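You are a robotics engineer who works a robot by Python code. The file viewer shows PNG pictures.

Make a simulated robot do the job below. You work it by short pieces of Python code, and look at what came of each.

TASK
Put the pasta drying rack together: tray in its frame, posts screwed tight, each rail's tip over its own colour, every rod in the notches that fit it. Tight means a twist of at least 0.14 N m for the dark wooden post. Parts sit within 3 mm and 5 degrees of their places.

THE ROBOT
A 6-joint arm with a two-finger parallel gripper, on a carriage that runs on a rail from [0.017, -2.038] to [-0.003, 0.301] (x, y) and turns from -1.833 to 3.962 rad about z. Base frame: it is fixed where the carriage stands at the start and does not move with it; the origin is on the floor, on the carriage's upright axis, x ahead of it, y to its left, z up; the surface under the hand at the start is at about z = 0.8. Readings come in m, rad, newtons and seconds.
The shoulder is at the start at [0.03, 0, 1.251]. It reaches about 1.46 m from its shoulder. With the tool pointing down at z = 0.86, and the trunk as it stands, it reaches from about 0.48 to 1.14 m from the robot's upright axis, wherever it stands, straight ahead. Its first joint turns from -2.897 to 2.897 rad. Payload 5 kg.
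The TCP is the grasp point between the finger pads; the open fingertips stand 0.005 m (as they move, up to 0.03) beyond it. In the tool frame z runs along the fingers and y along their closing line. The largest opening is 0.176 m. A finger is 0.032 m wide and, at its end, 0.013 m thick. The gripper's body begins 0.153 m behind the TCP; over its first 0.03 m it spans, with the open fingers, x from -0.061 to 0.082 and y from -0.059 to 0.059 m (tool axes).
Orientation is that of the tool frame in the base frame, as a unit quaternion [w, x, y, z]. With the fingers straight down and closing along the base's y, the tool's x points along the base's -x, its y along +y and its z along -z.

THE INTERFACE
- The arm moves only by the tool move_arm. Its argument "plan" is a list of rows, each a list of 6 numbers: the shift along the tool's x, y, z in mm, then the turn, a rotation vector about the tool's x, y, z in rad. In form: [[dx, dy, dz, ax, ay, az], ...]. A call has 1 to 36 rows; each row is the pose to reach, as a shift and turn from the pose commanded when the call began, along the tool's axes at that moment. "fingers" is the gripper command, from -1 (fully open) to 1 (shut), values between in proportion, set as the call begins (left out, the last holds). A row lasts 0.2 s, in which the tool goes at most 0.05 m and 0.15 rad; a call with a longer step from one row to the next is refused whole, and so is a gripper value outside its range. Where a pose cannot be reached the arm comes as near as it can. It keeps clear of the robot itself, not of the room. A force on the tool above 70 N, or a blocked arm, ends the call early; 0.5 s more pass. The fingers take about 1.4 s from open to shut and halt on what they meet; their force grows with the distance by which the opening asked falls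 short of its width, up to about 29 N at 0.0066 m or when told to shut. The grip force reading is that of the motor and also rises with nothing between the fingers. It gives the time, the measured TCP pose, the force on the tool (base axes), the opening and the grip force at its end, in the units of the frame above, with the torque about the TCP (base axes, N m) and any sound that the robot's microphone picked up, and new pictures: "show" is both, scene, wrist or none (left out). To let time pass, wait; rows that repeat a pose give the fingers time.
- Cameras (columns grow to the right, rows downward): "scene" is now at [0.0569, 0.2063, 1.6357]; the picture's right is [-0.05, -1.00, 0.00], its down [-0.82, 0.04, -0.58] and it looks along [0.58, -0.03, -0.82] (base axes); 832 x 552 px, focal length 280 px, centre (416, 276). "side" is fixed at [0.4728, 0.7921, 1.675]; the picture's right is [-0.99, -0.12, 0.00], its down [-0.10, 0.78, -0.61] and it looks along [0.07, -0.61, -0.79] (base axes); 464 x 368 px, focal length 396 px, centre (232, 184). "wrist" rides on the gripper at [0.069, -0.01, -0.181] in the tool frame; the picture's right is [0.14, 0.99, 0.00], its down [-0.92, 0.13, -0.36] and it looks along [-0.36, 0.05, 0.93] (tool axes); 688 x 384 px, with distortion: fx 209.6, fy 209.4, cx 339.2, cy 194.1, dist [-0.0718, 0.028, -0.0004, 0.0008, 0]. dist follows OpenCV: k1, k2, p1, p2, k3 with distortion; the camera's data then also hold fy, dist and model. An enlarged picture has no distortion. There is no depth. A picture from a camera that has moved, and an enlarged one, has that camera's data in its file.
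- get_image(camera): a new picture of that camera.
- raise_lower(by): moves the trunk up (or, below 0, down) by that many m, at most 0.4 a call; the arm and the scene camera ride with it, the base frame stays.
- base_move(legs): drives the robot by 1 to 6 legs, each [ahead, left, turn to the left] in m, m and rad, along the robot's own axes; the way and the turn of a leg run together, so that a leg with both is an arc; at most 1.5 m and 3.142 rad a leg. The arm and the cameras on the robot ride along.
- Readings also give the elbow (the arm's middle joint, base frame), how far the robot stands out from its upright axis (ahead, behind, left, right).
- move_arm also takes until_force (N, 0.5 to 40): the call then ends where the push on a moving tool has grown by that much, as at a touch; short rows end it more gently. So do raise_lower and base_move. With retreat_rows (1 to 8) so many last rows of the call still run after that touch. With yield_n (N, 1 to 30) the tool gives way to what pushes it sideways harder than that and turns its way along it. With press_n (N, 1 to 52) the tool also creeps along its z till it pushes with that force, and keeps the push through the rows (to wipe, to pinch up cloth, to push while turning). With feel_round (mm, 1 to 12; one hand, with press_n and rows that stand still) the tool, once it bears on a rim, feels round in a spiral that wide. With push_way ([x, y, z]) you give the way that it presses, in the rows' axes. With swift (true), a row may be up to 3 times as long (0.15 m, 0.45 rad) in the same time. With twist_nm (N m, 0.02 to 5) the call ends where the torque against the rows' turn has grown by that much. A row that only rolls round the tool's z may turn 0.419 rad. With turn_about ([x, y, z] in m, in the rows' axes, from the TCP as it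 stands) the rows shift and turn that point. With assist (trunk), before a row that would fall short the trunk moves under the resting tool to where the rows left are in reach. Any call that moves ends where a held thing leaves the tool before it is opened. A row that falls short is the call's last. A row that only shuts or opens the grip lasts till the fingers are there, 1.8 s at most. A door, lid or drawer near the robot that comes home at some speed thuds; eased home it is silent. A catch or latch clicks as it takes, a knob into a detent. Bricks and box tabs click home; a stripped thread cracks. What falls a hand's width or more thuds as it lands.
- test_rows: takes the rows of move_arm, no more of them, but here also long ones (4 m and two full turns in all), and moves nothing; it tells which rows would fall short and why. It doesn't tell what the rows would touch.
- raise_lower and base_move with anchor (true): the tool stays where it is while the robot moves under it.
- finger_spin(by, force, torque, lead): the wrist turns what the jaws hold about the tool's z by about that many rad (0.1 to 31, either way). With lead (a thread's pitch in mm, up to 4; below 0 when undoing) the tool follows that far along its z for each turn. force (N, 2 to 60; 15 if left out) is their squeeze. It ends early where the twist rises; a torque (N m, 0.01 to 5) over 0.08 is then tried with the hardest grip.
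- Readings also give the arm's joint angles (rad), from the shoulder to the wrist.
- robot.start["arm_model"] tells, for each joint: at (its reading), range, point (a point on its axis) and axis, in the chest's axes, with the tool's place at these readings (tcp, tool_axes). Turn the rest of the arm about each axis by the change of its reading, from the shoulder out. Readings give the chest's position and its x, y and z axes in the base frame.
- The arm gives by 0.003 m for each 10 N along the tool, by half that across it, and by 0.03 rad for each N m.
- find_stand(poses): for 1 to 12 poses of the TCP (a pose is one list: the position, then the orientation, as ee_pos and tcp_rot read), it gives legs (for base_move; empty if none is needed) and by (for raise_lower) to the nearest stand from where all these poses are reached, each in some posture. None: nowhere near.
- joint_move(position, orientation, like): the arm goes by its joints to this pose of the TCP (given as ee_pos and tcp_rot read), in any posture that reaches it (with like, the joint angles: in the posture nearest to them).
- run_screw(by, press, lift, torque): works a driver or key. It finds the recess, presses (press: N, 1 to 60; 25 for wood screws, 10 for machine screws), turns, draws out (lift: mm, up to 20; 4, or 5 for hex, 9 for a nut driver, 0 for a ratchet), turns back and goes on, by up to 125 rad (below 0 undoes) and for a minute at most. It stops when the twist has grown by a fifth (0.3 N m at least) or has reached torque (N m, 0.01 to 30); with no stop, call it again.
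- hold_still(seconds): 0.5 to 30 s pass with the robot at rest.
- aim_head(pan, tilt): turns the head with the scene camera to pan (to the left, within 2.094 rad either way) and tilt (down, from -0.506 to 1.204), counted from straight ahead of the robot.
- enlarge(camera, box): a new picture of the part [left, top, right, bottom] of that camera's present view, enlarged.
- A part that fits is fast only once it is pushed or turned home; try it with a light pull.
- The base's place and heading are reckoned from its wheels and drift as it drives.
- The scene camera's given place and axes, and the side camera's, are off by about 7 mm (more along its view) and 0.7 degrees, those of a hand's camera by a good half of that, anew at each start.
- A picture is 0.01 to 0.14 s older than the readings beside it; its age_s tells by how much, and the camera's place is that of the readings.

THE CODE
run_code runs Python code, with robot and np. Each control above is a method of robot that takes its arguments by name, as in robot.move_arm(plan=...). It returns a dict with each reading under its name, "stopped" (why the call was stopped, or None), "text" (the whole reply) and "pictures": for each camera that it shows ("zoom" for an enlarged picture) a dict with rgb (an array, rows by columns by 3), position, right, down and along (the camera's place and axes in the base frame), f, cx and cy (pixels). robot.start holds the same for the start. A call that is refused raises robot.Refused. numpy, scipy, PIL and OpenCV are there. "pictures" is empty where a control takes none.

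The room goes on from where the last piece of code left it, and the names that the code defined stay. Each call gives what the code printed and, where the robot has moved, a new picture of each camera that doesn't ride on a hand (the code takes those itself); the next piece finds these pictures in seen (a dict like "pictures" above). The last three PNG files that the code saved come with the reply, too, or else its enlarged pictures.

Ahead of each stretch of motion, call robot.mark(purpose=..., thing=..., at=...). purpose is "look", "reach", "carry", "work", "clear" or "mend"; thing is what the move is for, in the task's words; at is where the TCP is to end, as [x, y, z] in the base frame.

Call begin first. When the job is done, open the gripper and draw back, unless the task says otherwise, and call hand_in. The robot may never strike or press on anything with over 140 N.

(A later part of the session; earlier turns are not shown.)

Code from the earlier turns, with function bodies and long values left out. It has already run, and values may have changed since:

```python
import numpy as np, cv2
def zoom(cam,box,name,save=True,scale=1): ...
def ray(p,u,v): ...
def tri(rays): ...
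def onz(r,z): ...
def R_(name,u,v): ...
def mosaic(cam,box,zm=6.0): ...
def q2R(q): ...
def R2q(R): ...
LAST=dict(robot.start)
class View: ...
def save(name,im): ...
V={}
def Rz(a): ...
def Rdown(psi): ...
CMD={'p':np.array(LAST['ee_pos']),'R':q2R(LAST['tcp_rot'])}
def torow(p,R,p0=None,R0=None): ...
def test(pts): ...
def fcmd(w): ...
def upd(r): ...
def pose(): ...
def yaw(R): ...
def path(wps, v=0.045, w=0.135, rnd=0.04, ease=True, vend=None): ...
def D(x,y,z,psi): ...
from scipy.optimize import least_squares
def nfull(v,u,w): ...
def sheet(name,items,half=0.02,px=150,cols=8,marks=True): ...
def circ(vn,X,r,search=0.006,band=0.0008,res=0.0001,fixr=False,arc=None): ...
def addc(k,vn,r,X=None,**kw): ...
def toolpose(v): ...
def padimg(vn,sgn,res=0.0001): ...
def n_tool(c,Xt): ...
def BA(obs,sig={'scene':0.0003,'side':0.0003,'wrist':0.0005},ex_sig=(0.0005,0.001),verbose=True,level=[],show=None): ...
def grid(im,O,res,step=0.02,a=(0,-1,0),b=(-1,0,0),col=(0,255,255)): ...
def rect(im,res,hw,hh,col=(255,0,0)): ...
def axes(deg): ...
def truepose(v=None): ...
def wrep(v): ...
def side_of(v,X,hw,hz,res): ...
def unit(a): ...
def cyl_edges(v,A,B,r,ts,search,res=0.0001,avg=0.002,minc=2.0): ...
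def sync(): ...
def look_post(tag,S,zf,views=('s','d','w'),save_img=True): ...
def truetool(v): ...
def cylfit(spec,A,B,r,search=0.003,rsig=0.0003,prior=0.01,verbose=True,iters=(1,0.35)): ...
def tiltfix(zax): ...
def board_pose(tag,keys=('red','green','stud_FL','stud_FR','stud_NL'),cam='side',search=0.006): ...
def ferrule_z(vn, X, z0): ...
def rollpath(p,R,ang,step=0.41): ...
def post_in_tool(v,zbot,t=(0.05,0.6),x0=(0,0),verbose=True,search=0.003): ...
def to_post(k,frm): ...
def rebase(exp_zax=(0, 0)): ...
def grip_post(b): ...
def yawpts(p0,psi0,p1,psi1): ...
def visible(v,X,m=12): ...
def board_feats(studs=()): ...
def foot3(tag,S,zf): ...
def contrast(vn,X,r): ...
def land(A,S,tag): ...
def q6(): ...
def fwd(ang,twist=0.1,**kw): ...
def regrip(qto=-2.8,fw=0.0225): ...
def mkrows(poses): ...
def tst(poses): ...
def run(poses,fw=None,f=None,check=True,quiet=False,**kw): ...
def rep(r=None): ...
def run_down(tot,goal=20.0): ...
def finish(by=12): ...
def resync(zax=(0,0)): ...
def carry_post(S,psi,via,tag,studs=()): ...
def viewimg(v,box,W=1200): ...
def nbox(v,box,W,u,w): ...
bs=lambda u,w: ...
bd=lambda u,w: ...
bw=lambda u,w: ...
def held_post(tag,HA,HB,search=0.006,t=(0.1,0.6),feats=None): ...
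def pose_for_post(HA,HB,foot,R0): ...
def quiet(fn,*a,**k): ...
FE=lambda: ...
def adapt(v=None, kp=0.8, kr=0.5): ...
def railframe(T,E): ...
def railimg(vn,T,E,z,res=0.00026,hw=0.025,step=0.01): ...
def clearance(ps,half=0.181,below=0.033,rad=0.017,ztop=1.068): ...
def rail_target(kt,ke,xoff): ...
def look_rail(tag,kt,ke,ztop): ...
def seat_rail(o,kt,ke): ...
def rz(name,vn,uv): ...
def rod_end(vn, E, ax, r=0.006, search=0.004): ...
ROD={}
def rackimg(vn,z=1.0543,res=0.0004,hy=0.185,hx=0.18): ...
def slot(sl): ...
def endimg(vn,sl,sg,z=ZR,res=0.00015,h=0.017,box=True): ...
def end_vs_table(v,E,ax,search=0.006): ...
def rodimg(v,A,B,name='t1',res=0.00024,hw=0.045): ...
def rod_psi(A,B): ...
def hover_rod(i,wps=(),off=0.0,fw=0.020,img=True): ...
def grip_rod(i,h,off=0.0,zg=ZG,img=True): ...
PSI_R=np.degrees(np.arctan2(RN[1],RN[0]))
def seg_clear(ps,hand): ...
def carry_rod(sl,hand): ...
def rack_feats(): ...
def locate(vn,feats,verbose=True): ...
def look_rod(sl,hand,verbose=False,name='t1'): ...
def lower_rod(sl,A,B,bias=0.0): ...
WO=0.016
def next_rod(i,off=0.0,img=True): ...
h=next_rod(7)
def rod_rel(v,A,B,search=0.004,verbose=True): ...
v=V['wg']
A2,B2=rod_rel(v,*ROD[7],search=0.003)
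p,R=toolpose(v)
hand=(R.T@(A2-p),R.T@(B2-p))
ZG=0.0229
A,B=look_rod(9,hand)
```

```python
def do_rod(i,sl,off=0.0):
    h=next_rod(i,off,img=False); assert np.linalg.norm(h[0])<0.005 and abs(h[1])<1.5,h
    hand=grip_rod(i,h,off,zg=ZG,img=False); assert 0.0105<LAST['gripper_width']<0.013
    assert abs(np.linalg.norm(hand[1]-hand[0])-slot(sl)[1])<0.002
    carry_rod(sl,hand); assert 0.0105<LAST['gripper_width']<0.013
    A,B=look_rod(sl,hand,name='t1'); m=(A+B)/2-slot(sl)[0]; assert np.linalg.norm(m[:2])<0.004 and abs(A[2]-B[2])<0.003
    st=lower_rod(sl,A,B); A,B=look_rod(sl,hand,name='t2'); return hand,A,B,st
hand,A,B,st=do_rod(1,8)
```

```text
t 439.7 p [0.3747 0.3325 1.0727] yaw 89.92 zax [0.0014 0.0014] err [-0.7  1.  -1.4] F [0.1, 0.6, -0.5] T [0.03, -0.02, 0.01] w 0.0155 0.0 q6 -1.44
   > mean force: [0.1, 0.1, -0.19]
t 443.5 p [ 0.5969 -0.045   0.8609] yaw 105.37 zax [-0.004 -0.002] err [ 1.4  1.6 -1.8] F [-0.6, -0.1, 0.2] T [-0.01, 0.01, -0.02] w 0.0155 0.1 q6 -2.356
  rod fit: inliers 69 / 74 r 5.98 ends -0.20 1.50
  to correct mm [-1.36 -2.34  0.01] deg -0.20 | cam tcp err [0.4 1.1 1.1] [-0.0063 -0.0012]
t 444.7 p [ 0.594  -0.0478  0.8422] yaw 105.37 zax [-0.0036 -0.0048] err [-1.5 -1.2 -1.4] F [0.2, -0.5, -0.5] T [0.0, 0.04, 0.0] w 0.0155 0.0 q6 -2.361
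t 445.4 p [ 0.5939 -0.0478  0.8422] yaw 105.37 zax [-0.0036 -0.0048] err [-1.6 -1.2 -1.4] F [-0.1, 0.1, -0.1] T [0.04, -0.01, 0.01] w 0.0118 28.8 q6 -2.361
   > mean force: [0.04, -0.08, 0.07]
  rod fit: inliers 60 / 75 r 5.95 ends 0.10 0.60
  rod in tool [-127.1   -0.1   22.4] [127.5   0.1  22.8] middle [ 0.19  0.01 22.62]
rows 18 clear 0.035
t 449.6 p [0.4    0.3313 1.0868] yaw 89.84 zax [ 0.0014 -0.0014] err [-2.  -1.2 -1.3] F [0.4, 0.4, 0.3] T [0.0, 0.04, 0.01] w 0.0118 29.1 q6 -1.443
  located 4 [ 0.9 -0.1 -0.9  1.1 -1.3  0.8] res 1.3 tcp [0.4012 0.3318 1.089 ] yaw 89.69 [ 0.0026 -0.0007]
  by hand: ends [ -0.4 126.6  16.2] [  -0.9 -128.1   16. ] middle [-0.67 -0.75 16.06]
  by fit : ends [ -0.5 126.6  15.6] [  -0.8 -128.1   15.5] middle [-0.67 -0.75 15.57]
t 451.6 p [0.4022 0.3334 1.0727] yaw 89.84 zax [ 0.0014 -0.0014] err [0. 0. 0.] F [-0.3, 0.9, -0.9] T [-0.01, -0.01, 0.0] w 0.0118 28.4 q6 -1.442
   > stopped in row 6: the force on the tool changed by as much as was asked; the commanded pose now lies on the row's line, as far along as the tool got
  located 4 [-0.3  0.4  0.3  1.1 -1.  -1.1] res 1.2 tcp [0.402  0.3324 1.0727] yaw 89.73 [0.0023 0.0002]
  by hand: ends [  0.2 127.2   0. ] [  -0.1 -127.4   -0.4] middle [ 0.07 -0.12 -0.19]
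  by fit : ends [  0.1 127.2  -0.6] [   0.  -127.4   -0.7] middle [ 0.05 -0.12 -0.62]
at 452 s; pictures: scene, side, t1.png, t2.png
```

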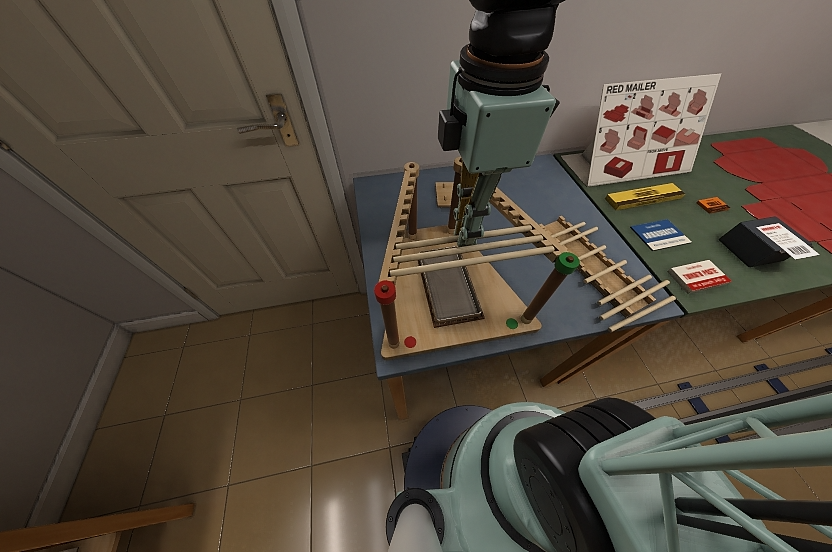

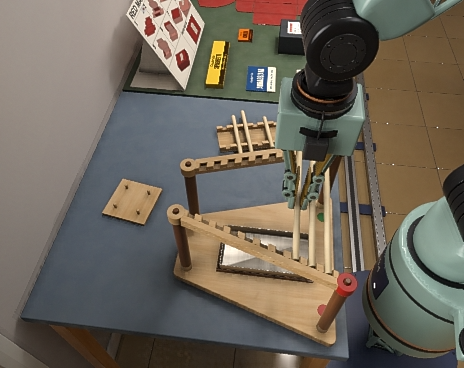

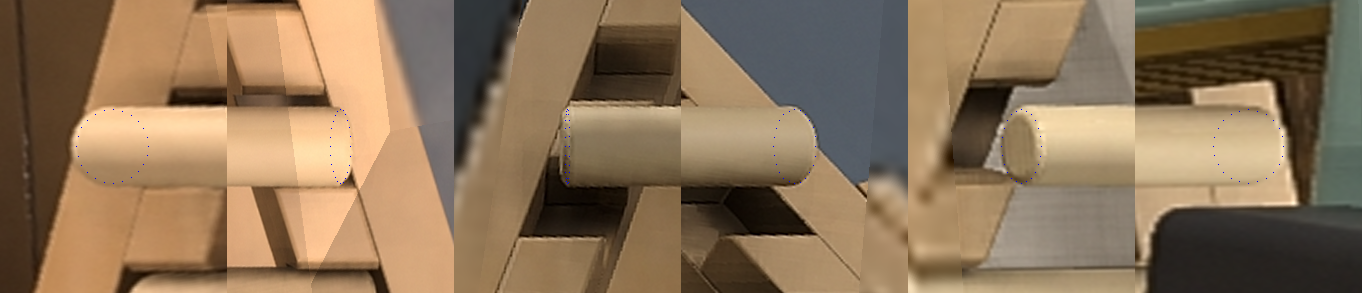

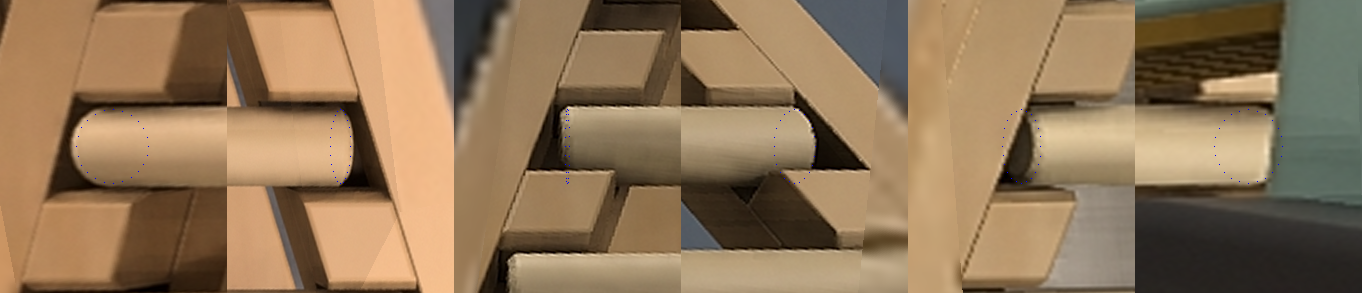

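```python
h=next_rod(9,img=False); assert np.linalg.norm(h[0])<0.005
v=V['w50']=V['wh']; v.cover([ROD[10][0],ROD[10][1]],4.0,m=10)
A2,B2=rod_rel(v,*ROD[10]); print('rod10',A2.round(4),B2.round(4),ROD[10])
rodimg(v,A2,B2,name='t3',res=0.0002,hw=0.04)
hand=grip_rod(9,h,zg=ZG,img=False); assert 0.0105<LAST['gripper_width']<0.013
carry_rod(7,hand); A,B=look_rod(7,hand,name='t1'); m=(A+B)/2-slot(7)[0]; assert np.linalg.norm(m[:2])<0.004 and abs(A[2]-B[2])<0.003
st=lower_rod(7,A,B); A,B=look_rod(7,hand,name='t2')
```

```text
t 452.2 p [0.4022 0.3334 1.0727] yaw 89.84 zax [ 0.0014 -0.0014] err [-0.4  0.1  0. ] F [-0.5, 1.0, -0.3] T [0.0, -0.01, 0.03] w 0.0158 0.0 q6 -1.442
   > mean force: [0.17, 0.15, 0.29]
t 456.1 p [ 0.3164 -0.1237  0.8624] yaw 105.37 zax [-0.0004  0.0028] err [-1.1 -1.9  0.2] F [0.5, 0.1, -0.4] T [-0.05, 0.06, 0.01] w 0.0158 0.0 q6 -2.787
  rod fit: inliers 79 / 79 r 5.97 ends 0.40 2.00
  to correct mm [-0.41  0.44  0.  ] deg -0.02 | cam tcp err [-1.7 -2.6  1.2] [-0.0028  0.0016]
  rod fit: inliers 52 / 64 r 5.98 ends 0.50 2.00
rod10 [ 0.2572 -0.0248  0.8053] [ 0.3067 -0.2382  0.8049] (array([ 0.25814589, -0.02302768,  0.80442654]), array([ 0.30759903, -0.23642709,  0.8040457 ]))
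t 457.4 p [ 0.3152 -0.1235  0.8417] yaw 105.37 zax [-0.0028 -0.0004] err [-2.3 -1.7 -1.4] F [0.4, 0.0, -0.1] T [0.01, -0.03, 0.02] w 0.0158 0.0 q6 -2.784
t 458.1 p [ 0.3152 -0.1234  0.8417] yaw 105.37 zax [-0.0028 -0.0004] err [-2.3 -1.6 -1.4] F [-0.3, -0.4, 0.3] T [-0.02, 0.0, 0.02] w 0.0113 28.4 q6 -2.786
   > mean force: [-0.36, -0.06, 0.02]
  rod fit: inliers 63 / 77 r 5.92 ends -0.20 0.70
  rod in tool [-118.3    0.1   22.4] [118.8  -0.1  22.5] middle [ 0.27  0.03 22.46]
rows 18 clear 0.035
t 462.1 p [0.4288 0.3315 1.086 ] yaw 89.92 zax [-0.0028  0.    ] err [-1.2 -1.  -2. ] F [0.2, -0.2, -1.0] T [0.03, 0.0, 0.01] w 0.0113 28.3 q6 -1.457
  located 3 [ 0.3  0.3  0.2  1.  -0.1 -0.1] res 1.6 tcp [0.429  0.3321 1.0868] yaw 89.80 [-0.0043  0.0011]
  by hand: ends [ -1.2 118.2  14.2] [  -0.8 -118.9   13.8] middle [-1.03 -0.35 14.02]
  by fit : ends [ -1.2 118.2  14. ] [  -0.9 -118.9   13.6] middle [-1.04 -0.35 13.8 ]
t 463.7 p [0.4292 0.332  1.074 ] yaw 89.92 zax [0. 0.] err [-1.8 -0.9  0. ] F [-0.4, 0.4, 0.0] T [-0.01, 0.01, -0.03] w 0.0113 28.3 q6 -1.452
  located 4 [-0.8 -0.4 -0.4  2.   1.1 -0.1] res 1.6 tcp [0.4297 0.3329 1.0736] yaw 89.81 [ 0.0006 -0.0001]
  by hand: ends [ -0.5 119.    0.8] [  -0.1 -118.1    0.8] middle [-0.3   0.43  0.81]
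  by fit : ends [ -0.5 119.    1. ] [  -0.2 -118.1    0.9] middle [-0.31  0.43  0.93]
at 464 s; pictures: scene, side, t3.png, t1.png, t2.png
```

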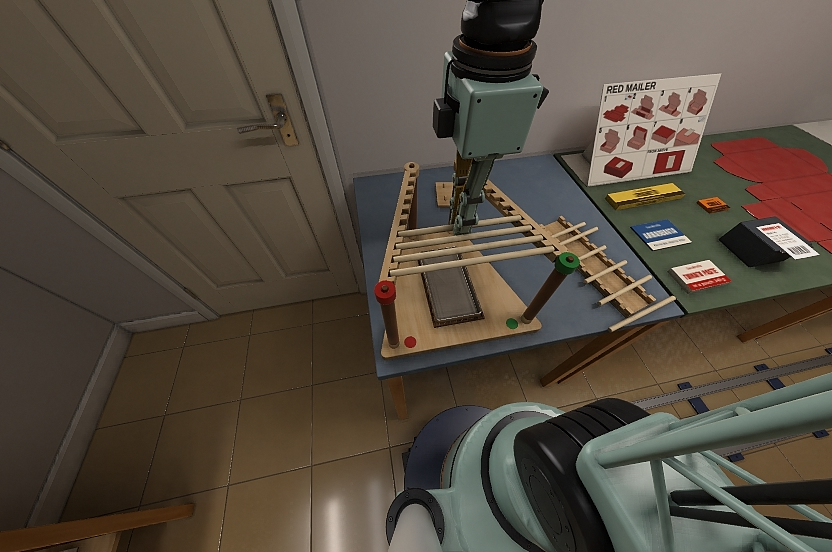

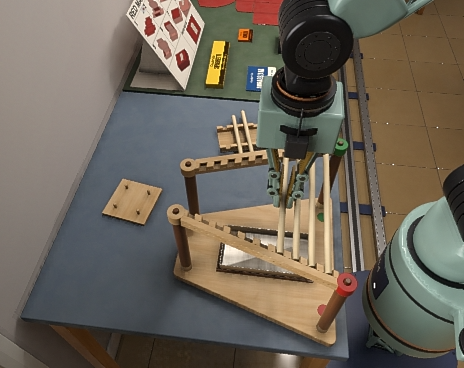

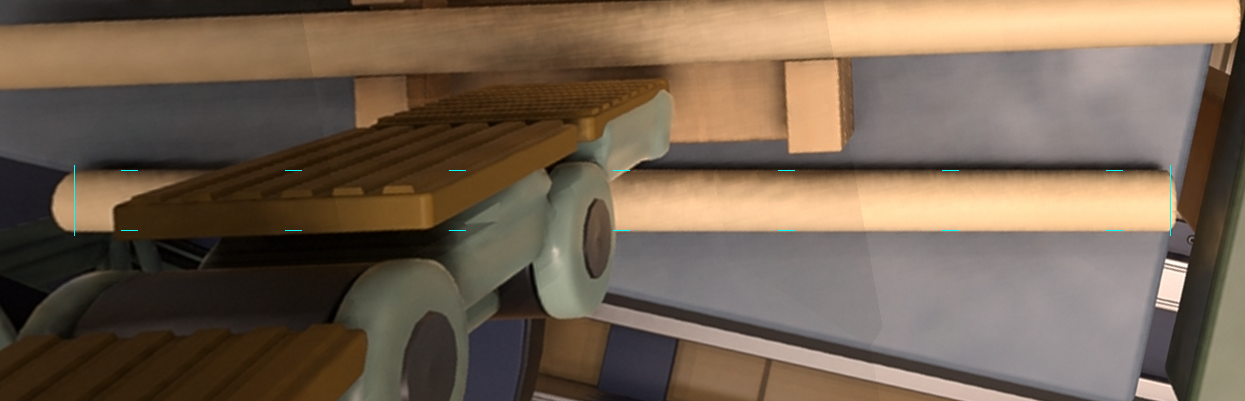

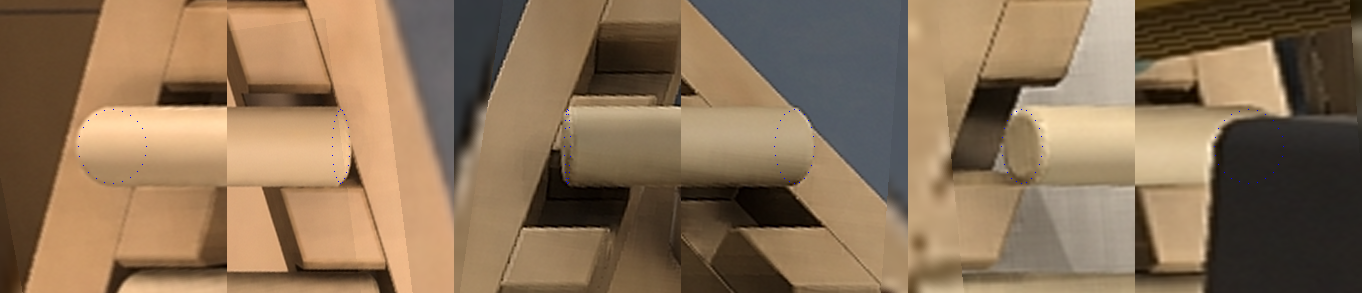

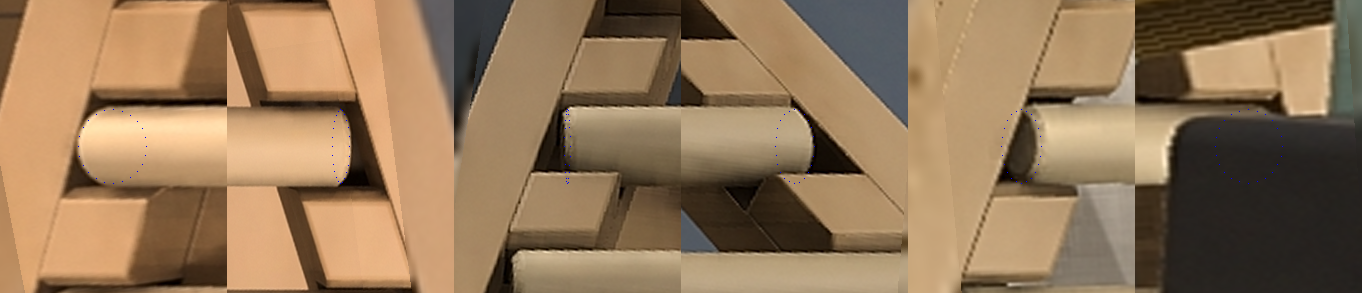

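```python
p,R=truetool(V['wr']); o,_=V['sr'].pose()
save('t2',grid(V['sr'].plane(p+R@[0,0.017,0.02],R[:,0],R[:,2],0.03,0.025,0.0001),None,0.0001,0.005))
CMD_drop=max(0,(A[2]+B[2])/2-1.0503+0.0005)
def next_rod(i,off=0.0,img=True,drop=0.0):
    p=CMD['p']-[0,0,drop]; robot.mark(purpose='clear',thing='rod',at=[float(p[0]),float(p[1]),1.12])
    run([(p,CMD['R'])]*(3 if drop>0 else 1),fw=WO)
    assert LAST['gripper_width']>0.0145
    A,B=ROD[i]; g=(A+B)/2+unit(B-A)*off; psi=rod_psi(A,B); yv=0.075; xv=p[0]+(g[0]-p[0])*(p[1]-yv)/(p[1]-g[1])
    return hover_rod(i,[D(p[0],p[1],1.125,PSI_R),D(max(xv,0.37),yv,1.122,(PSI_R+psi)/2),D(g[0],g[1],0.97,psi)],off=off,fw=None,img=img)
h=next_rod(10,off=0.068,drop=CMD_drop)
```

```text
t 464.3 p [0.4311 0.3329 1.0718] yaw 89.92 zax [0. 0.] err [ 0.1  0.  -0.7] F [0.2, 0.2, 2.6] T [0.01, 0.07, 0.0] w 0.016 0.1 q6 -1.452
   > mean force: [1.01, -0.1, 3.6]
t 468.6 p [ 0.2951 -0.1961  0.8456] yaw 102.82 zax [ 0. -0.] err [-3.1 -0.1 -0.5] F [-0.3, -0.4, 0.4] T [-0.03, -0.03, -0.02] w 0.016 0.1 q6 -2.859
  rod fit: inliers 80 / 80 r 5.90 ends -5.20 1.10
  to correct mm [ 1.89  2.62 -0.01] deg 0.14 | cam tcp err [-3.4 -0.7 -0.2] [ 0.0002 -0.0029]
at 469 s; pictures: scene, side, t2.png, t1.png
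```

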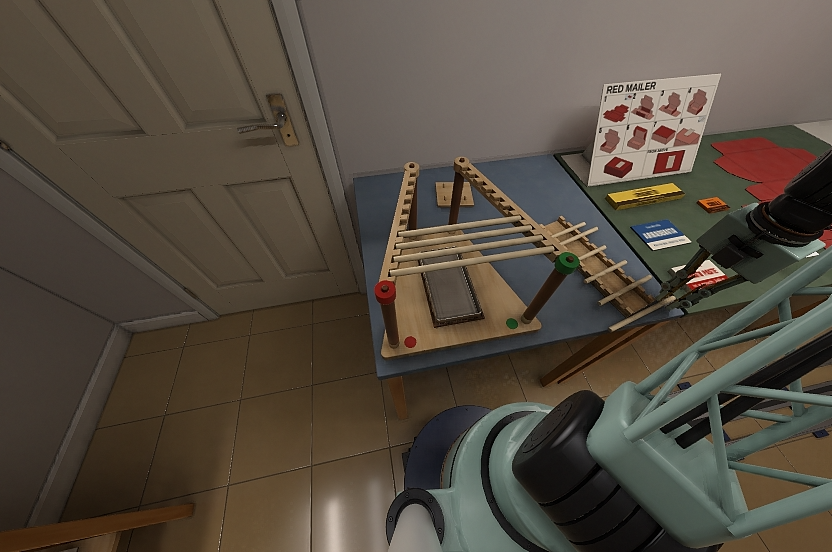

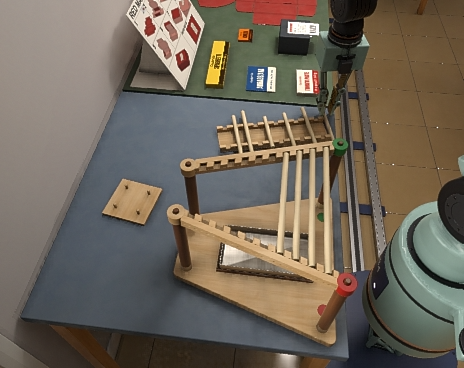

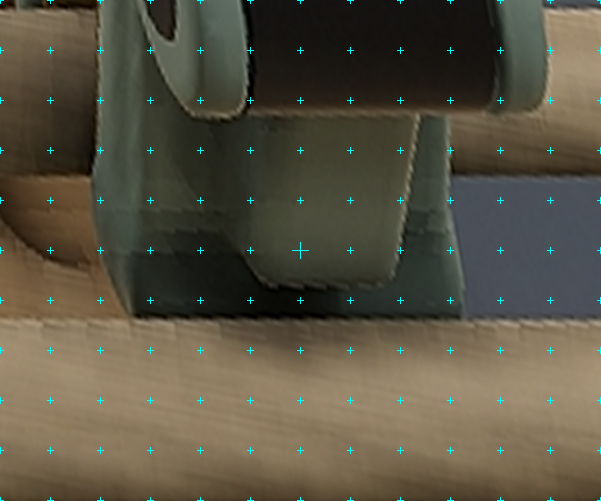

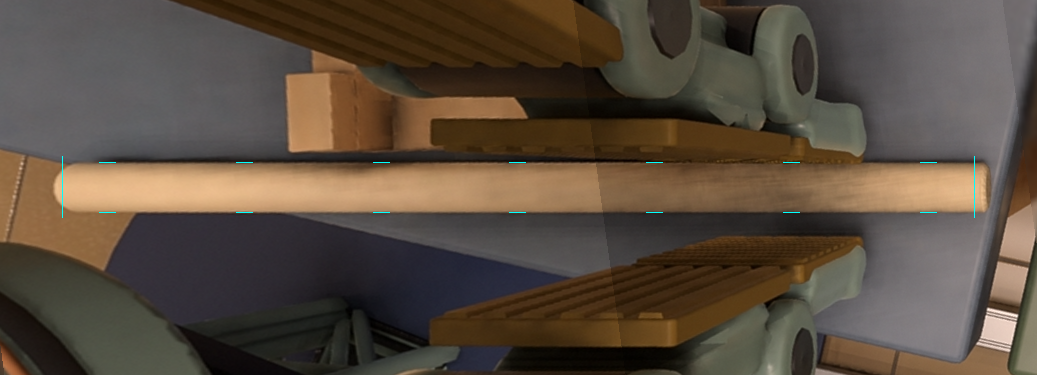

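```python
_evt=end_vs_table
def end_vs_table(v,E,ax,search=0.006):
    if BONLY and ax[1]>0: return np.nan
    return _evt(v,E,ax,search)-(0.0003 if BONLY else 0)
BONLY=True
v=V['wh']; A2,B2=rod_rel(v,*ROD[10]); p,R=toolpose(v); g2=(A2+B2)/2+unit(B2-A2)*0.068; d=g2-p; d-=R[:,2]*(d@R[:,2]); print(d*1000)
A,B=ROD[10]; g=(A+B)/2+unit(B-A)*0.068; psi=rod_psi(A,B); dpsi,dz=h[1],h[2]
CMD['p']=np.array([g[0]-d[0],g[1]-d[1],CMD['p'][2]+0.7*dz]); CMD['R']=Rz(np.radians(psi-dpsi-yaw(CMD['R'])))@CMD['R']
z0=CMD['p'][2]; z1=0.8288
run([D(g[0],g[1],z0+(z1-z0)*f,psi) for f in(0.05,0.15,0.35,0.6,0.85,1.0)],fw=0.023)
v=View('wrist'); wrep(v); v.cover([A,B],4.0,m=10); A2,B2=rod_rel(v,A,B); p,R=toolpose(v); print((R.T@(A2-p)*1000).round(1),(R.T@(B2-p)*1000).round(1))
V['s51']=View('scene').cover([g],m=10); ax=unit(B-A); n=np.cross([0,0,1],ax)
save('t2',grid(V['s51'].plane(g-ax*0.016,n,[0,0,-1],0.04,0.04,0.00015),None,0.00015,0.005))
```

```text
rod fit: inliers 80 / 80 r 5.90 ends nan 0.80
[ 2.53526847 -0.15306699  0.00095643]
t 470.1 p [ 0.2975 -0.1966  0.828 ] yaw 102.82 zax [ 0. -0.] err [-0.7 -0.6 -0.8] F [0.0, -0.6, 1.1] T [0.02, -0.01, 0.04] w 0.0234 0.0 q6 -2.854
cam-based tcp [ 0.298  -0.1969  0.8301] yaw 102.91 zax [-0.0007 -0.0004] err [-0.2 -1.   1.3] [-0.0004  0.0007 -0.0025]
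  rod fit: inliers 81 / 80 r 5.94 ends nan 0.50
[-177.9    0.5   25.6] [41.1  0.  26.1]
at 470 s; pictures: scene, side, t2.png
```

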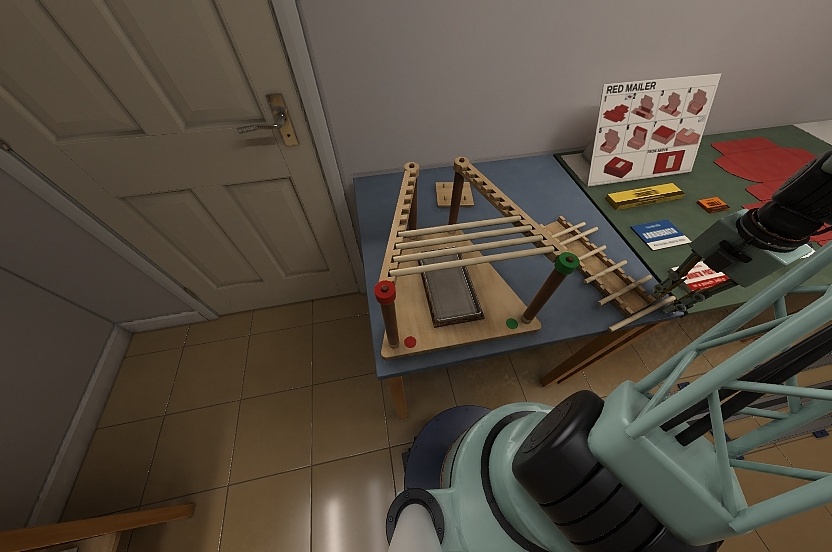

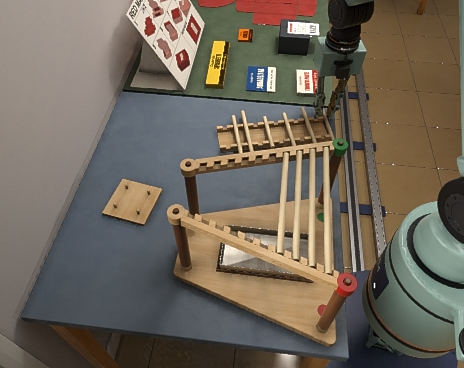

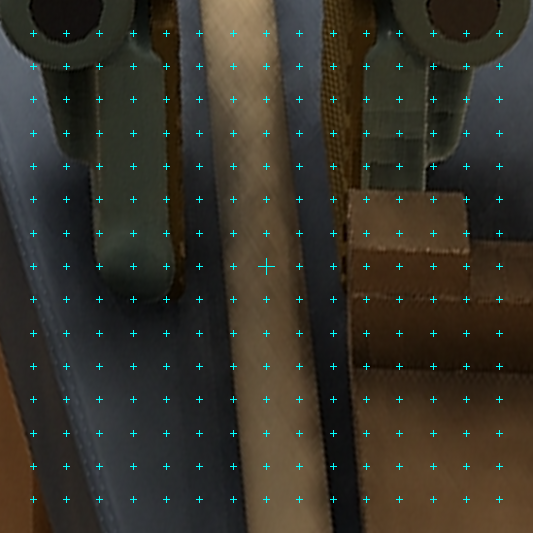

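```python
run([(CMD['p'],CMD['R'])],f=1.0); assert 0.0105<LAST['gripper_width']<0.013
v=V['wg']=View('wrist'); v.cover([A,B],4.0,m=10); A2,B2=rod_rel(v,A,B,search=0.003); p,R=toolpose(v)
hand=(R.T@(A2-p),R.T@(B2-p)); print((hand[0]*1000).round(1),(hand[1]*1000).round(1))
zt_=(pose()[0][2]+p[2])/2-0.8042; hand=tuple(np.r_[q[:2],q[2]-(hand[0][2]+hand[1][2])/2+zt_] for q in hand); print(zt_)
BONLY=False
carry_rod(6,hand); A,B=look_rod(6,hand,name='t1')
```

```text
t 470.9 p [ 0.2974 -0.1965  0.828 ] yaw 102.82 zax [ 0. -0.] err [-0.8 -0.5 -0.8] F [-0.4, 0.4, 0.7] T [-0.03, 0.01, 0.0] w 0.0118 28.8 q6 -2.854
   > mean force: [0.28, 0.12, -0.3]
  rod fit: inliers 71 / 79 r 5.92 ends nan 0.50
[-177.9    0.4   25.5] [41.1  0.  26. ]
0.024827021640008717
rows 18 clear 0.033
t 475.0 p [0.4577 0.2632 1.0883] yaw 89.92 zax [-0.0057  0.    ] err [-0.2 -0.5 -2. ] F [1.6, 0.9, -0.7] T [-0.06, -0.01, 0.0] w 0.0118 28.8 q6 -1.618
  located 2 [ 0.3 -1.4  0.  -0.6 -0.2  0.3] res 0.3 tcp [0.4583 0.2644 1.0898] yaw 89.88 [-0.004  -0.0011]
  by hand: ends [ -0.2 110.2  14.7] [   0.6 -108.9   14.4] middle [ 0.2   0.64 14.58]
  by fit : ends [  0.1 110.2  14.2] [   0.7 -108.9   14. ] middle [ 0.36  0.64 14.11]
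at 475 s; pictures: scene, side, t1.png
```

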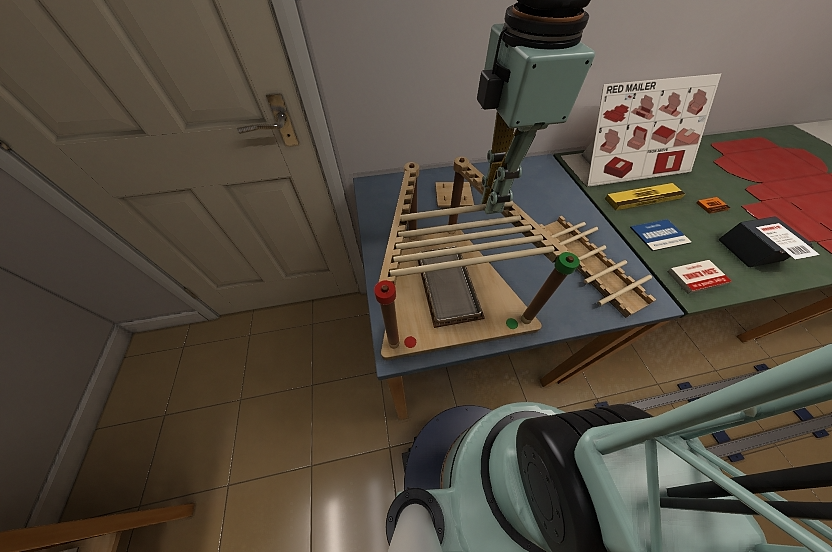

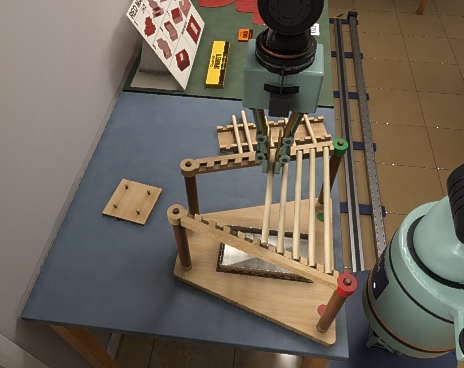

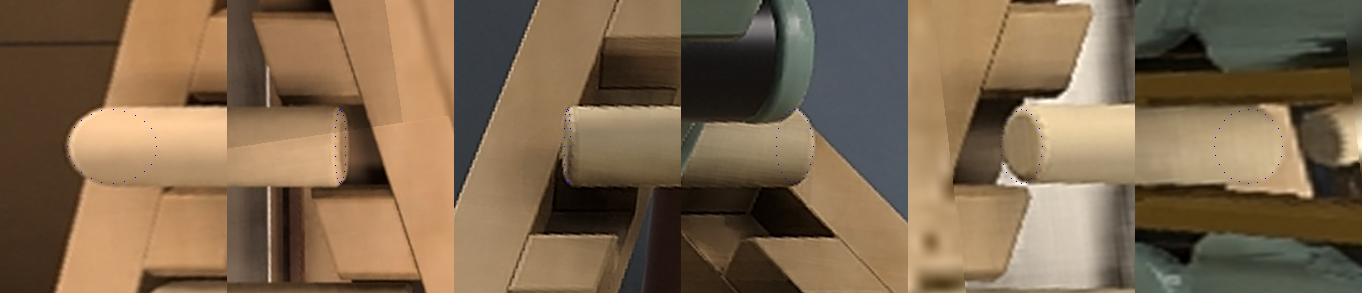

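```python
st=lower_rod(6,A,B,bias=0.0002); A,B=look_rod(6,hand,name='t2')
```

```text
t 476.5 p [0.4578 0.2635 1.0747] yaw 90.00 zax [-0.0057  0.    ] err [ 0.1  0.4 -1.3] F [0.1, 0.0, -1.2] T [0.0, 0.0, 0.01] w 0.0118 28.4 q6 -1.621
  located 2 [ 1.1  0.5  0.4  0.5 -1.   0.3] res 0.3 tcp [0.4577 0.2632 1.076 ] yaw 89.92 [-0.0042 -0.0018]
  by hand: ends [ -0.9 109.    0.9] [   0.1 -110.1    0.7] middle [-0.41 -0.57  0.79]
  by fit : ends [ -0.5 109.    0.2] [  -0.2 -110.1    0.6] middle [-0.35 -0.57  0.43]
at 477 s; pictures: scene, side, t2.png
```

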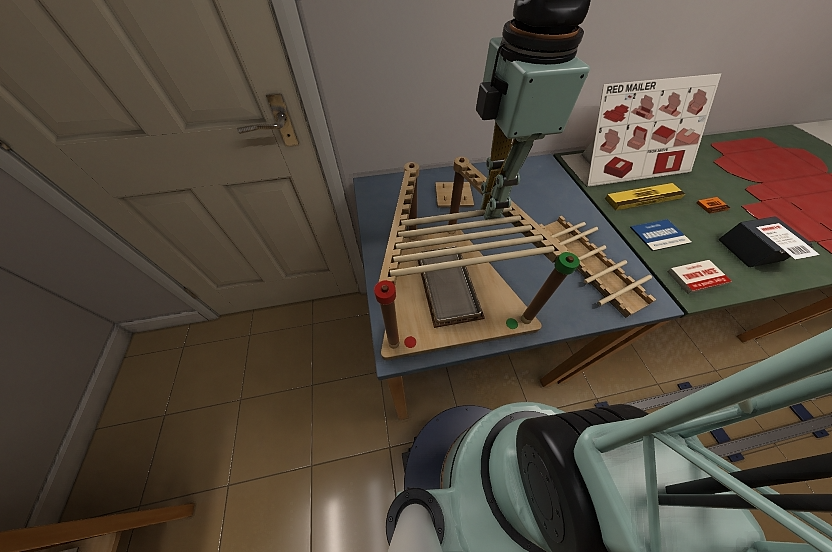

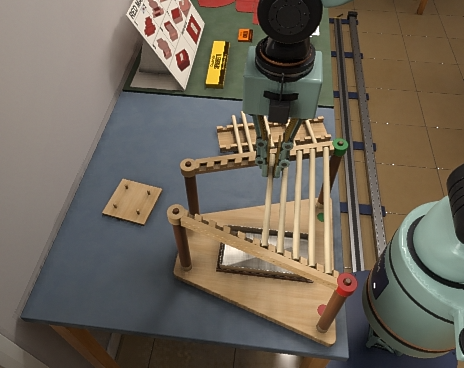

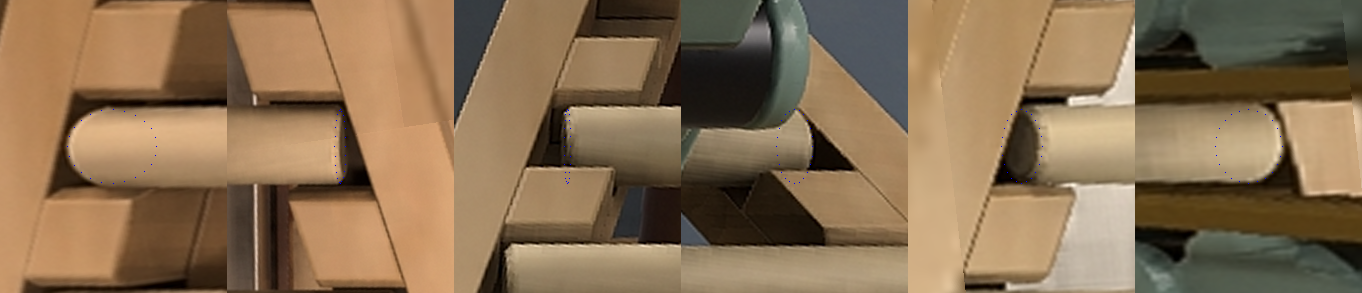

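```python
WO=0.0155; ZG=0.0238
def do_rod(i,sl,off=0.0):
    h=next_rod(i,off,img=False); assert np.linalg.norm(h[0])<0.005 and abs(h[1])<1.5,h
    hand=grip_rod(i,h,off,zg=ZG,img=False); assert 0.0105<LAST['gripper_width']<0.013
    assert abs(np.linalg.norm(hand[1]-hand[0])-slot(sl)[1])<0.002
    carry_rod(sl,hand); assert 0.0105<LAST['gripper_width']<0.013
    A,B=look_rod(sl,hand,name='t1'); m=(A+B)/2-slot(sl)[0]; assert np.linalg.norm(m[:2])<0.004 and abs(A[2]-B[2])<0.003
    st=lower_rod(sl,A,B,bias=0.0003); A,B=look_rod(sl,hand,name='t2'); return hand,A,B,st
hand,A,B,st=do_rod(3,5)
```

```text
t 477.1 p [0.4577 0.2635 1.0746] yaw 90.00 zax [-0.0057  0.    ] err [ 0.   0.4 -1.4] F [1.0, -0.2, -0.3] T [-0.01, -0.02, -0.02] w 0.0156 0.0 q6 -1.62
   > mean force: [0.02, -0.23, -0.18]
t 480.5 p [ 0.5342 -0.0655  0.8623] yaw 105.44 zax [-0.0044  0.0008] err [ 0.5 -2.4 -0.3] F [-0.9, -0.5, 0.9] T [0.05, -0.03, -0.02] w 0.0156 0.1 q6 -2.44
  rod fit: inliers 27 / 57 r 6.30 ends 1.00 -0.40
  to correct mm [ 1.56  0.68 -0.01] deg -0.76 | cam tcp err [-1.8 -0.7 -0.1] [-0.0048  0.002 ]
t 481.8 p [ 0.5352 -0.0632  0.8436] yaw 104.54 zax [-0.0032  0.0024] err [ 1.5 -0.1 -0.8] F [-0.4, -0.1, 0.2] T [0.03, -0.01, 0.04] w 0.0156 0.1 q6 -2.424
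t 482.3 p [ 0.5353 -0.0632  0.8436] yaw 104.54 zax [-0.0032  0.0024] err [ 1.6 -0.1 -0.8] F [-0.5, 0.1, -0.6] T [0.01, -0.03, -0.04] w 0.0115 28.7 q6 -2.424
   > mean force: [-0.16, 0.27, 0.03]
  rod fit: inliers 66 / 76 r 5.96 ends 0.60 1.30
  rod in tool [-99.8   0.1  24. ] [100.9  -0.1  23.9] middle [ 0.53  0.04 23.94]
rows 17 clear 0.034
t 486.2 p [0.4901 0.3331 1.0894] yaw 89.03 zax [0. 0.] err [ 4.1  0.6 -0. ] F [-0.6, 1.0, -0.2] T [-0.02, -0.03, -0.04] w 0.0115 28.1 q6 -1.452
  located 4 [ 0.3 -0.1  0.3  1.4 -0.8 -0.1] res 1.0 tcp [0.4916 0.3341 1.0892] yaw 88.94 [-0.0009 -0.0002]
  by hand: ends [  6.9 102.   14.9] [  4.2 -98.7  15. ] middle [ 5.53  1.64 14.96]
  by fit : ends [  6.9 102.   14.5] [  4.2 -98.7  14.9] middle [ 5.58  1.64 14.7 ]
Traceback (most recent call last):
  File "code88", line 10, in <module>
    hand,A,B,st=do_rod(3,5)
                ~~~~~~^^^^^
  File "code88", line 8, in do_rod
    A,B=look_rod(sl,hand,name='t1'); m=(A+B)/2-slot(sl)[0]; assert np.linalg.norm(m[:2])<0.004 and abs(A[2]-B[2])<0.003
                                                                   ^^^^^^^^^^^^^^^^^^^^^^^^^^^^^^^^^^^^^^^^^^^^^^^^^^^^
AssertionError
at 486 s; pictures: scene, side, t1.png
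```

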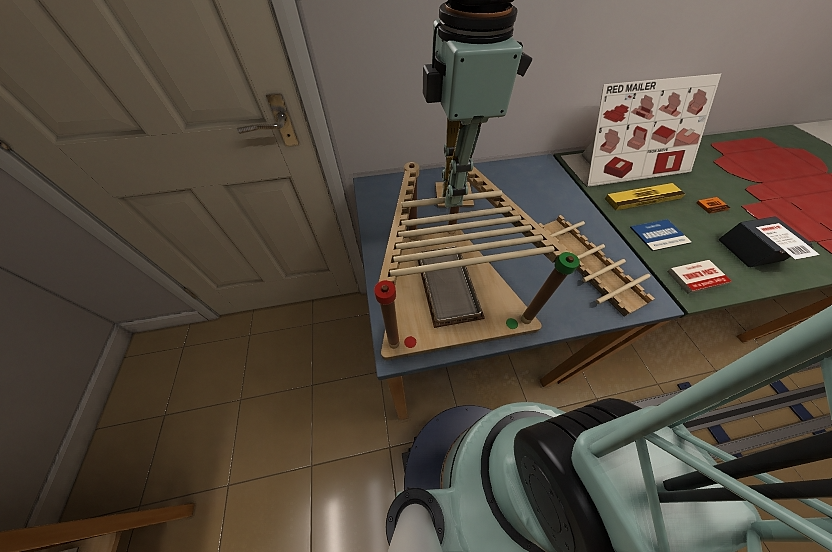

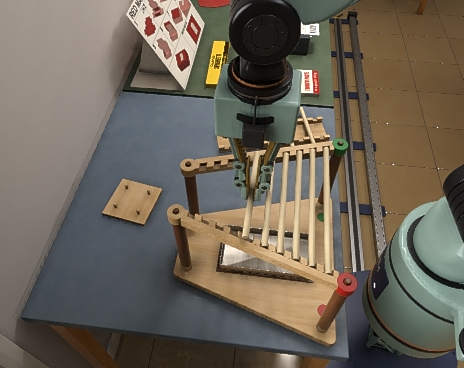

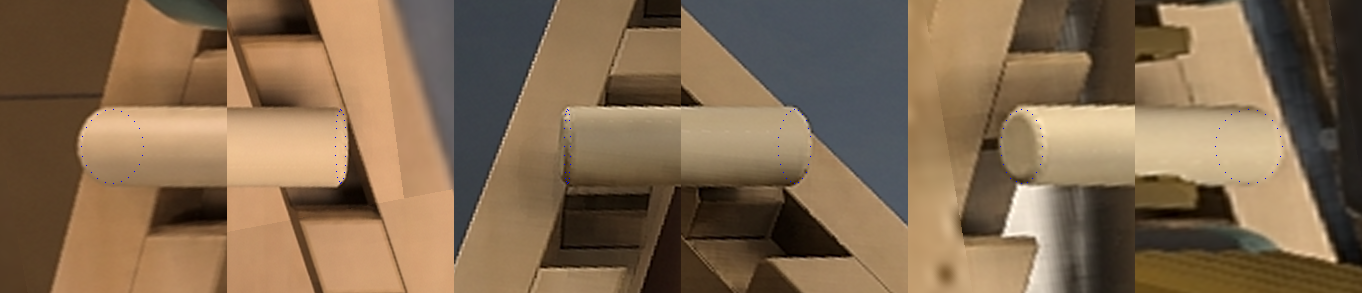

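```python
adapt(V['wr'],1.0,0.0); p,R=truetool(V['wr']); CMD['R']=Rz(np.radians(yaw(R)+0.1-yaw(CMD['R'])))@CMD['R']
t,L=slot(5); Rn=Rdown(np.radians(PSI_R)); mid=(hand[0]+hand[1])/2 if False else None
v=V['wg']; A2,B2=rod_rel(v,*ROD[3],search=0.003); p2,R2=toolpose(v); hand=(R2.T@(A2-p2),R2.T@(B2-p2))
tp=np.r_[t[:2],1.0635]-Rn@((hand[0]+hand[1])/2); print(tp,CMD['p'])
robot.mark(purpose='carry',thing='rod',at=[float(tp[0]),float(tp[1]),float(tp[2]-0.013)])
run(path([(tp,Rn)],v=0.004))
A,B=look_rod(5,hand,name='t1'); m=(A+B)/2-t; assert np.linalg.norm(m[:2])<0.003
st=lower_rod(5,A,B,bias=0.0002); A,B=look_rod(5,hand,name='t2')
```

```text
rod fit: inliers 66 / 76 r 5.96 ends 0.60 1.30
[0.48598441 0.33252873 1.08743892] [0.49155374 0.33414865 1.08919934]
t 487.2 p [0.4866 0.3326 1.0858] yaw 89.68 zax [0. 0.] err [ 0.6  0.1 -1.6] F [0.8, -0.5, -0.4] T [0.02, -0.02, 0.0] w 0.0115 28.7 q6 -1.464
  located 3 [ 0.1 -0.  -0.3  0.2  0.2  1. ] res 0.8 tcp [0.487  0.3323 1.0873] yaw 89.48 [-0.0007  0.0005]
  by hand: ends [  1.4 100.1  13. ] [   0.6 -100.6   13. ] middle [ 1.01 -0.26 13.02]
  by fit : ends [  1.5 100.1  12.3] [   0.6 -100.6   12.6] middle [ 1.07 -0.26 12.48]
t 488.8 p [0.4857 0.3331 1.0731] yaw 90.00 zax [-0.0014  0.0014] err [ 0.6  0.3 -1.7] F [-0.3, 0.5, -0.1] T [-0.01, 0.03, 0.02] w 0.0115 28.5 q6 -1.47
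  located 3 [ 1.   0.4  0.4  2.   0.1 -0.9] res 0.6 tcp [0.4861 0.333  1.0745] yaw 89.96 [-0.0004  0.0007]
  by hand: ends [ -0.3 100.8   0.3] [  0.6 -99.9   0.2] middle [0.14 0.47 0.25]
  by fit : ends [ -0.4 100.8  -0.2] [  0.7 -99.9  -0. ] middle [ 0.15  0.47 -0.1 ]
at 489 s; pictures: scene, side, t1.png, t2.png
```

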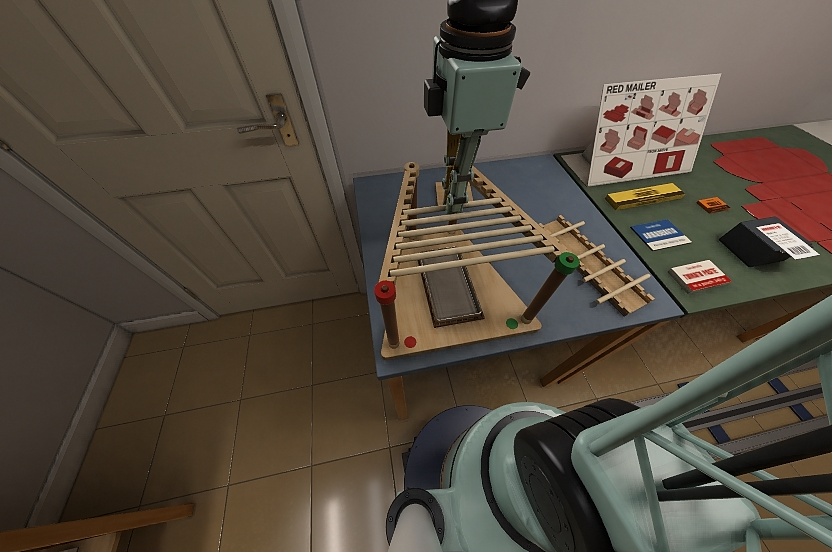

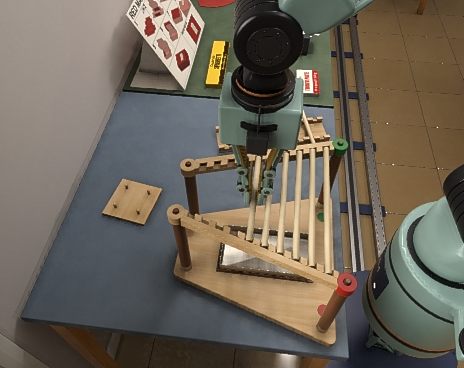

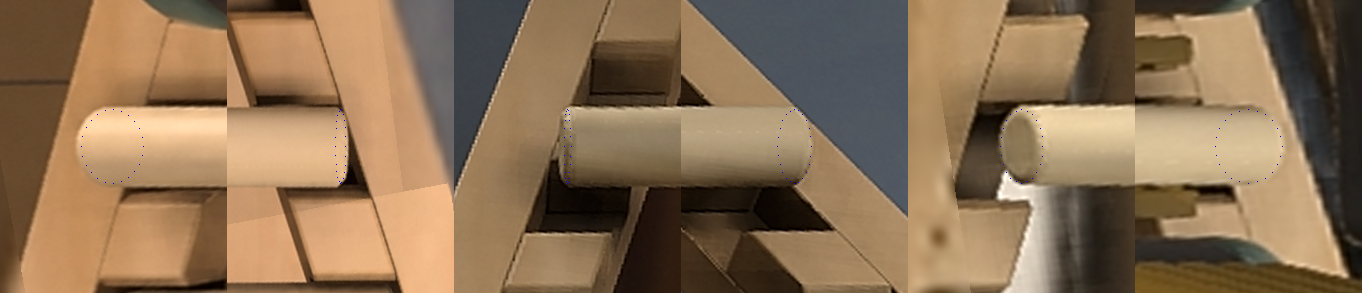

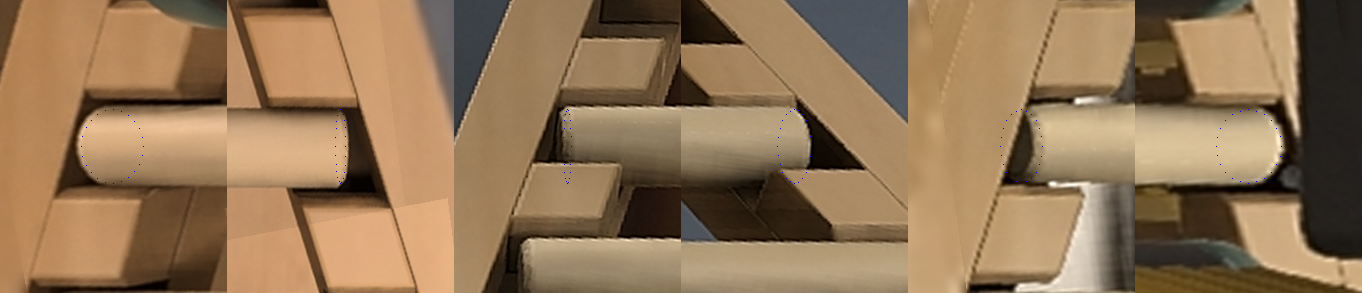

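```python
def rod_rel(v,A,B,search=0.004,verbose=True):
    V['tmp']=v; A0=np.array(A);B0=np.array(B); L=np.linalg.norm(B0-A0); n=unit(np.cross([0,0,1],B0-A0)); best=None
    for o0 in(0,-0.002,0.002,-0.004,0.004):
        A=A0+o0*n;B=B0+o0*n
        try:
            for sr in(0.0022,0.001):
                E=cyl_edges(v,A,B,0.0059,np.linspace(0.04,0.96,40),sr)
                O=np.array([e[0] for e in E]);Dd=np.array([e[1] for e in E]);S=np.array([e[2] for e in E])
                def res(x):
                    a=A+x[0]*n;b=B+x[1]*n; m=np.cross(unit(b-a),Dd); m/=np.linalg.norm(m,axis=1)[:,None]
                    return np.r_[(((O-a)*m).sum(1)*S-(0.0059+x[2]))/0.00012,x[2]/0.0001]
                s=least_squares(res,np.zeros(3),loss='soft_l1',x_scale=0.001); s=least_squares(res,s.x,loss='cauchy',x_scale=0.001); A=A+s.x[0]*n;B=B+s.x[1]*n
        except Exception: continue
        k=int((np.abs(s.fun[:-1])<2.5).sum())
        if best is None or k>best[0]: best=(k,A,B,s.x[2])
        if k>=68: break
    k,A,B,dr=best; rod_rel.inl=k
    ax=unit(B-A); ea=end_vs_table(v,A,-ax); eb=end_vs_table(v,B,ax)
    if verbose: print('  rod fit: inliers',k,'r %.2f'%((0.0059+dr)*1e3),'shift',round(float((A-A0)@n)*1e3,2),round(float((B-B0)@n)*1e3,2),'ends %.2f %.2f'%(-ea*1e3,eb*1e3))
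    sh=np.nanmean([-ea,eb]) if np.isfinite([ea,eb]).any() else 0; m=(A+B)/2+ax*sh
    if np.isfinite([ea,eb]).all() and abs(ea+eb)<0.003 and v.cam=='wrist':
        o,_=v.pose(); k=L/(L+0.7*(ea+eb-0.0004)); m=o+k*(m-o)
    return m-ax*L/2,m+ax*L/2
A2,B2=rod_rel(V['wh'],*ROD[3])
v=V['s52']=View('scene').add([540,205,670,320],6.0)
for i in(8,2,6,5):
    print(i); A2,B2=rod_rel(v,*ROD[i]); n=unit(np.cross([0,0,1],B2-A2))
    if rod_rel.inl>45: ROD[i]=tuple(q+n*((q2-q)@n) for q,q2 in zip(ROD[i],(A2,B2)))
save('t1',np.hstack([V[k].ortho([0.46,-0.085,0.8205],0.12,0.19,0.0004) for k in('s0','s52')]))
```

```text
rod fit: inliers 72 r 5.97 shift -4.79 -4.65 ends -0.80 -0.20
8
  rod fit: inliers 71 r 5.71 shift 3.15 2.41 ends -0.70 -0.80
2
  rod fit: inliers 59 r 5.68 shift 1.26 1.53 ends 1.00 0.00
6
  rod fit: inliers 59 r 5.71 shift 2.98 2.49 ends -0.50 -0.30
5
  rod fit: inliers 59 r 5.64 shift 2.58 2.72 ends 2.10 -0.20
at 489 s; pictures: t1.png
```

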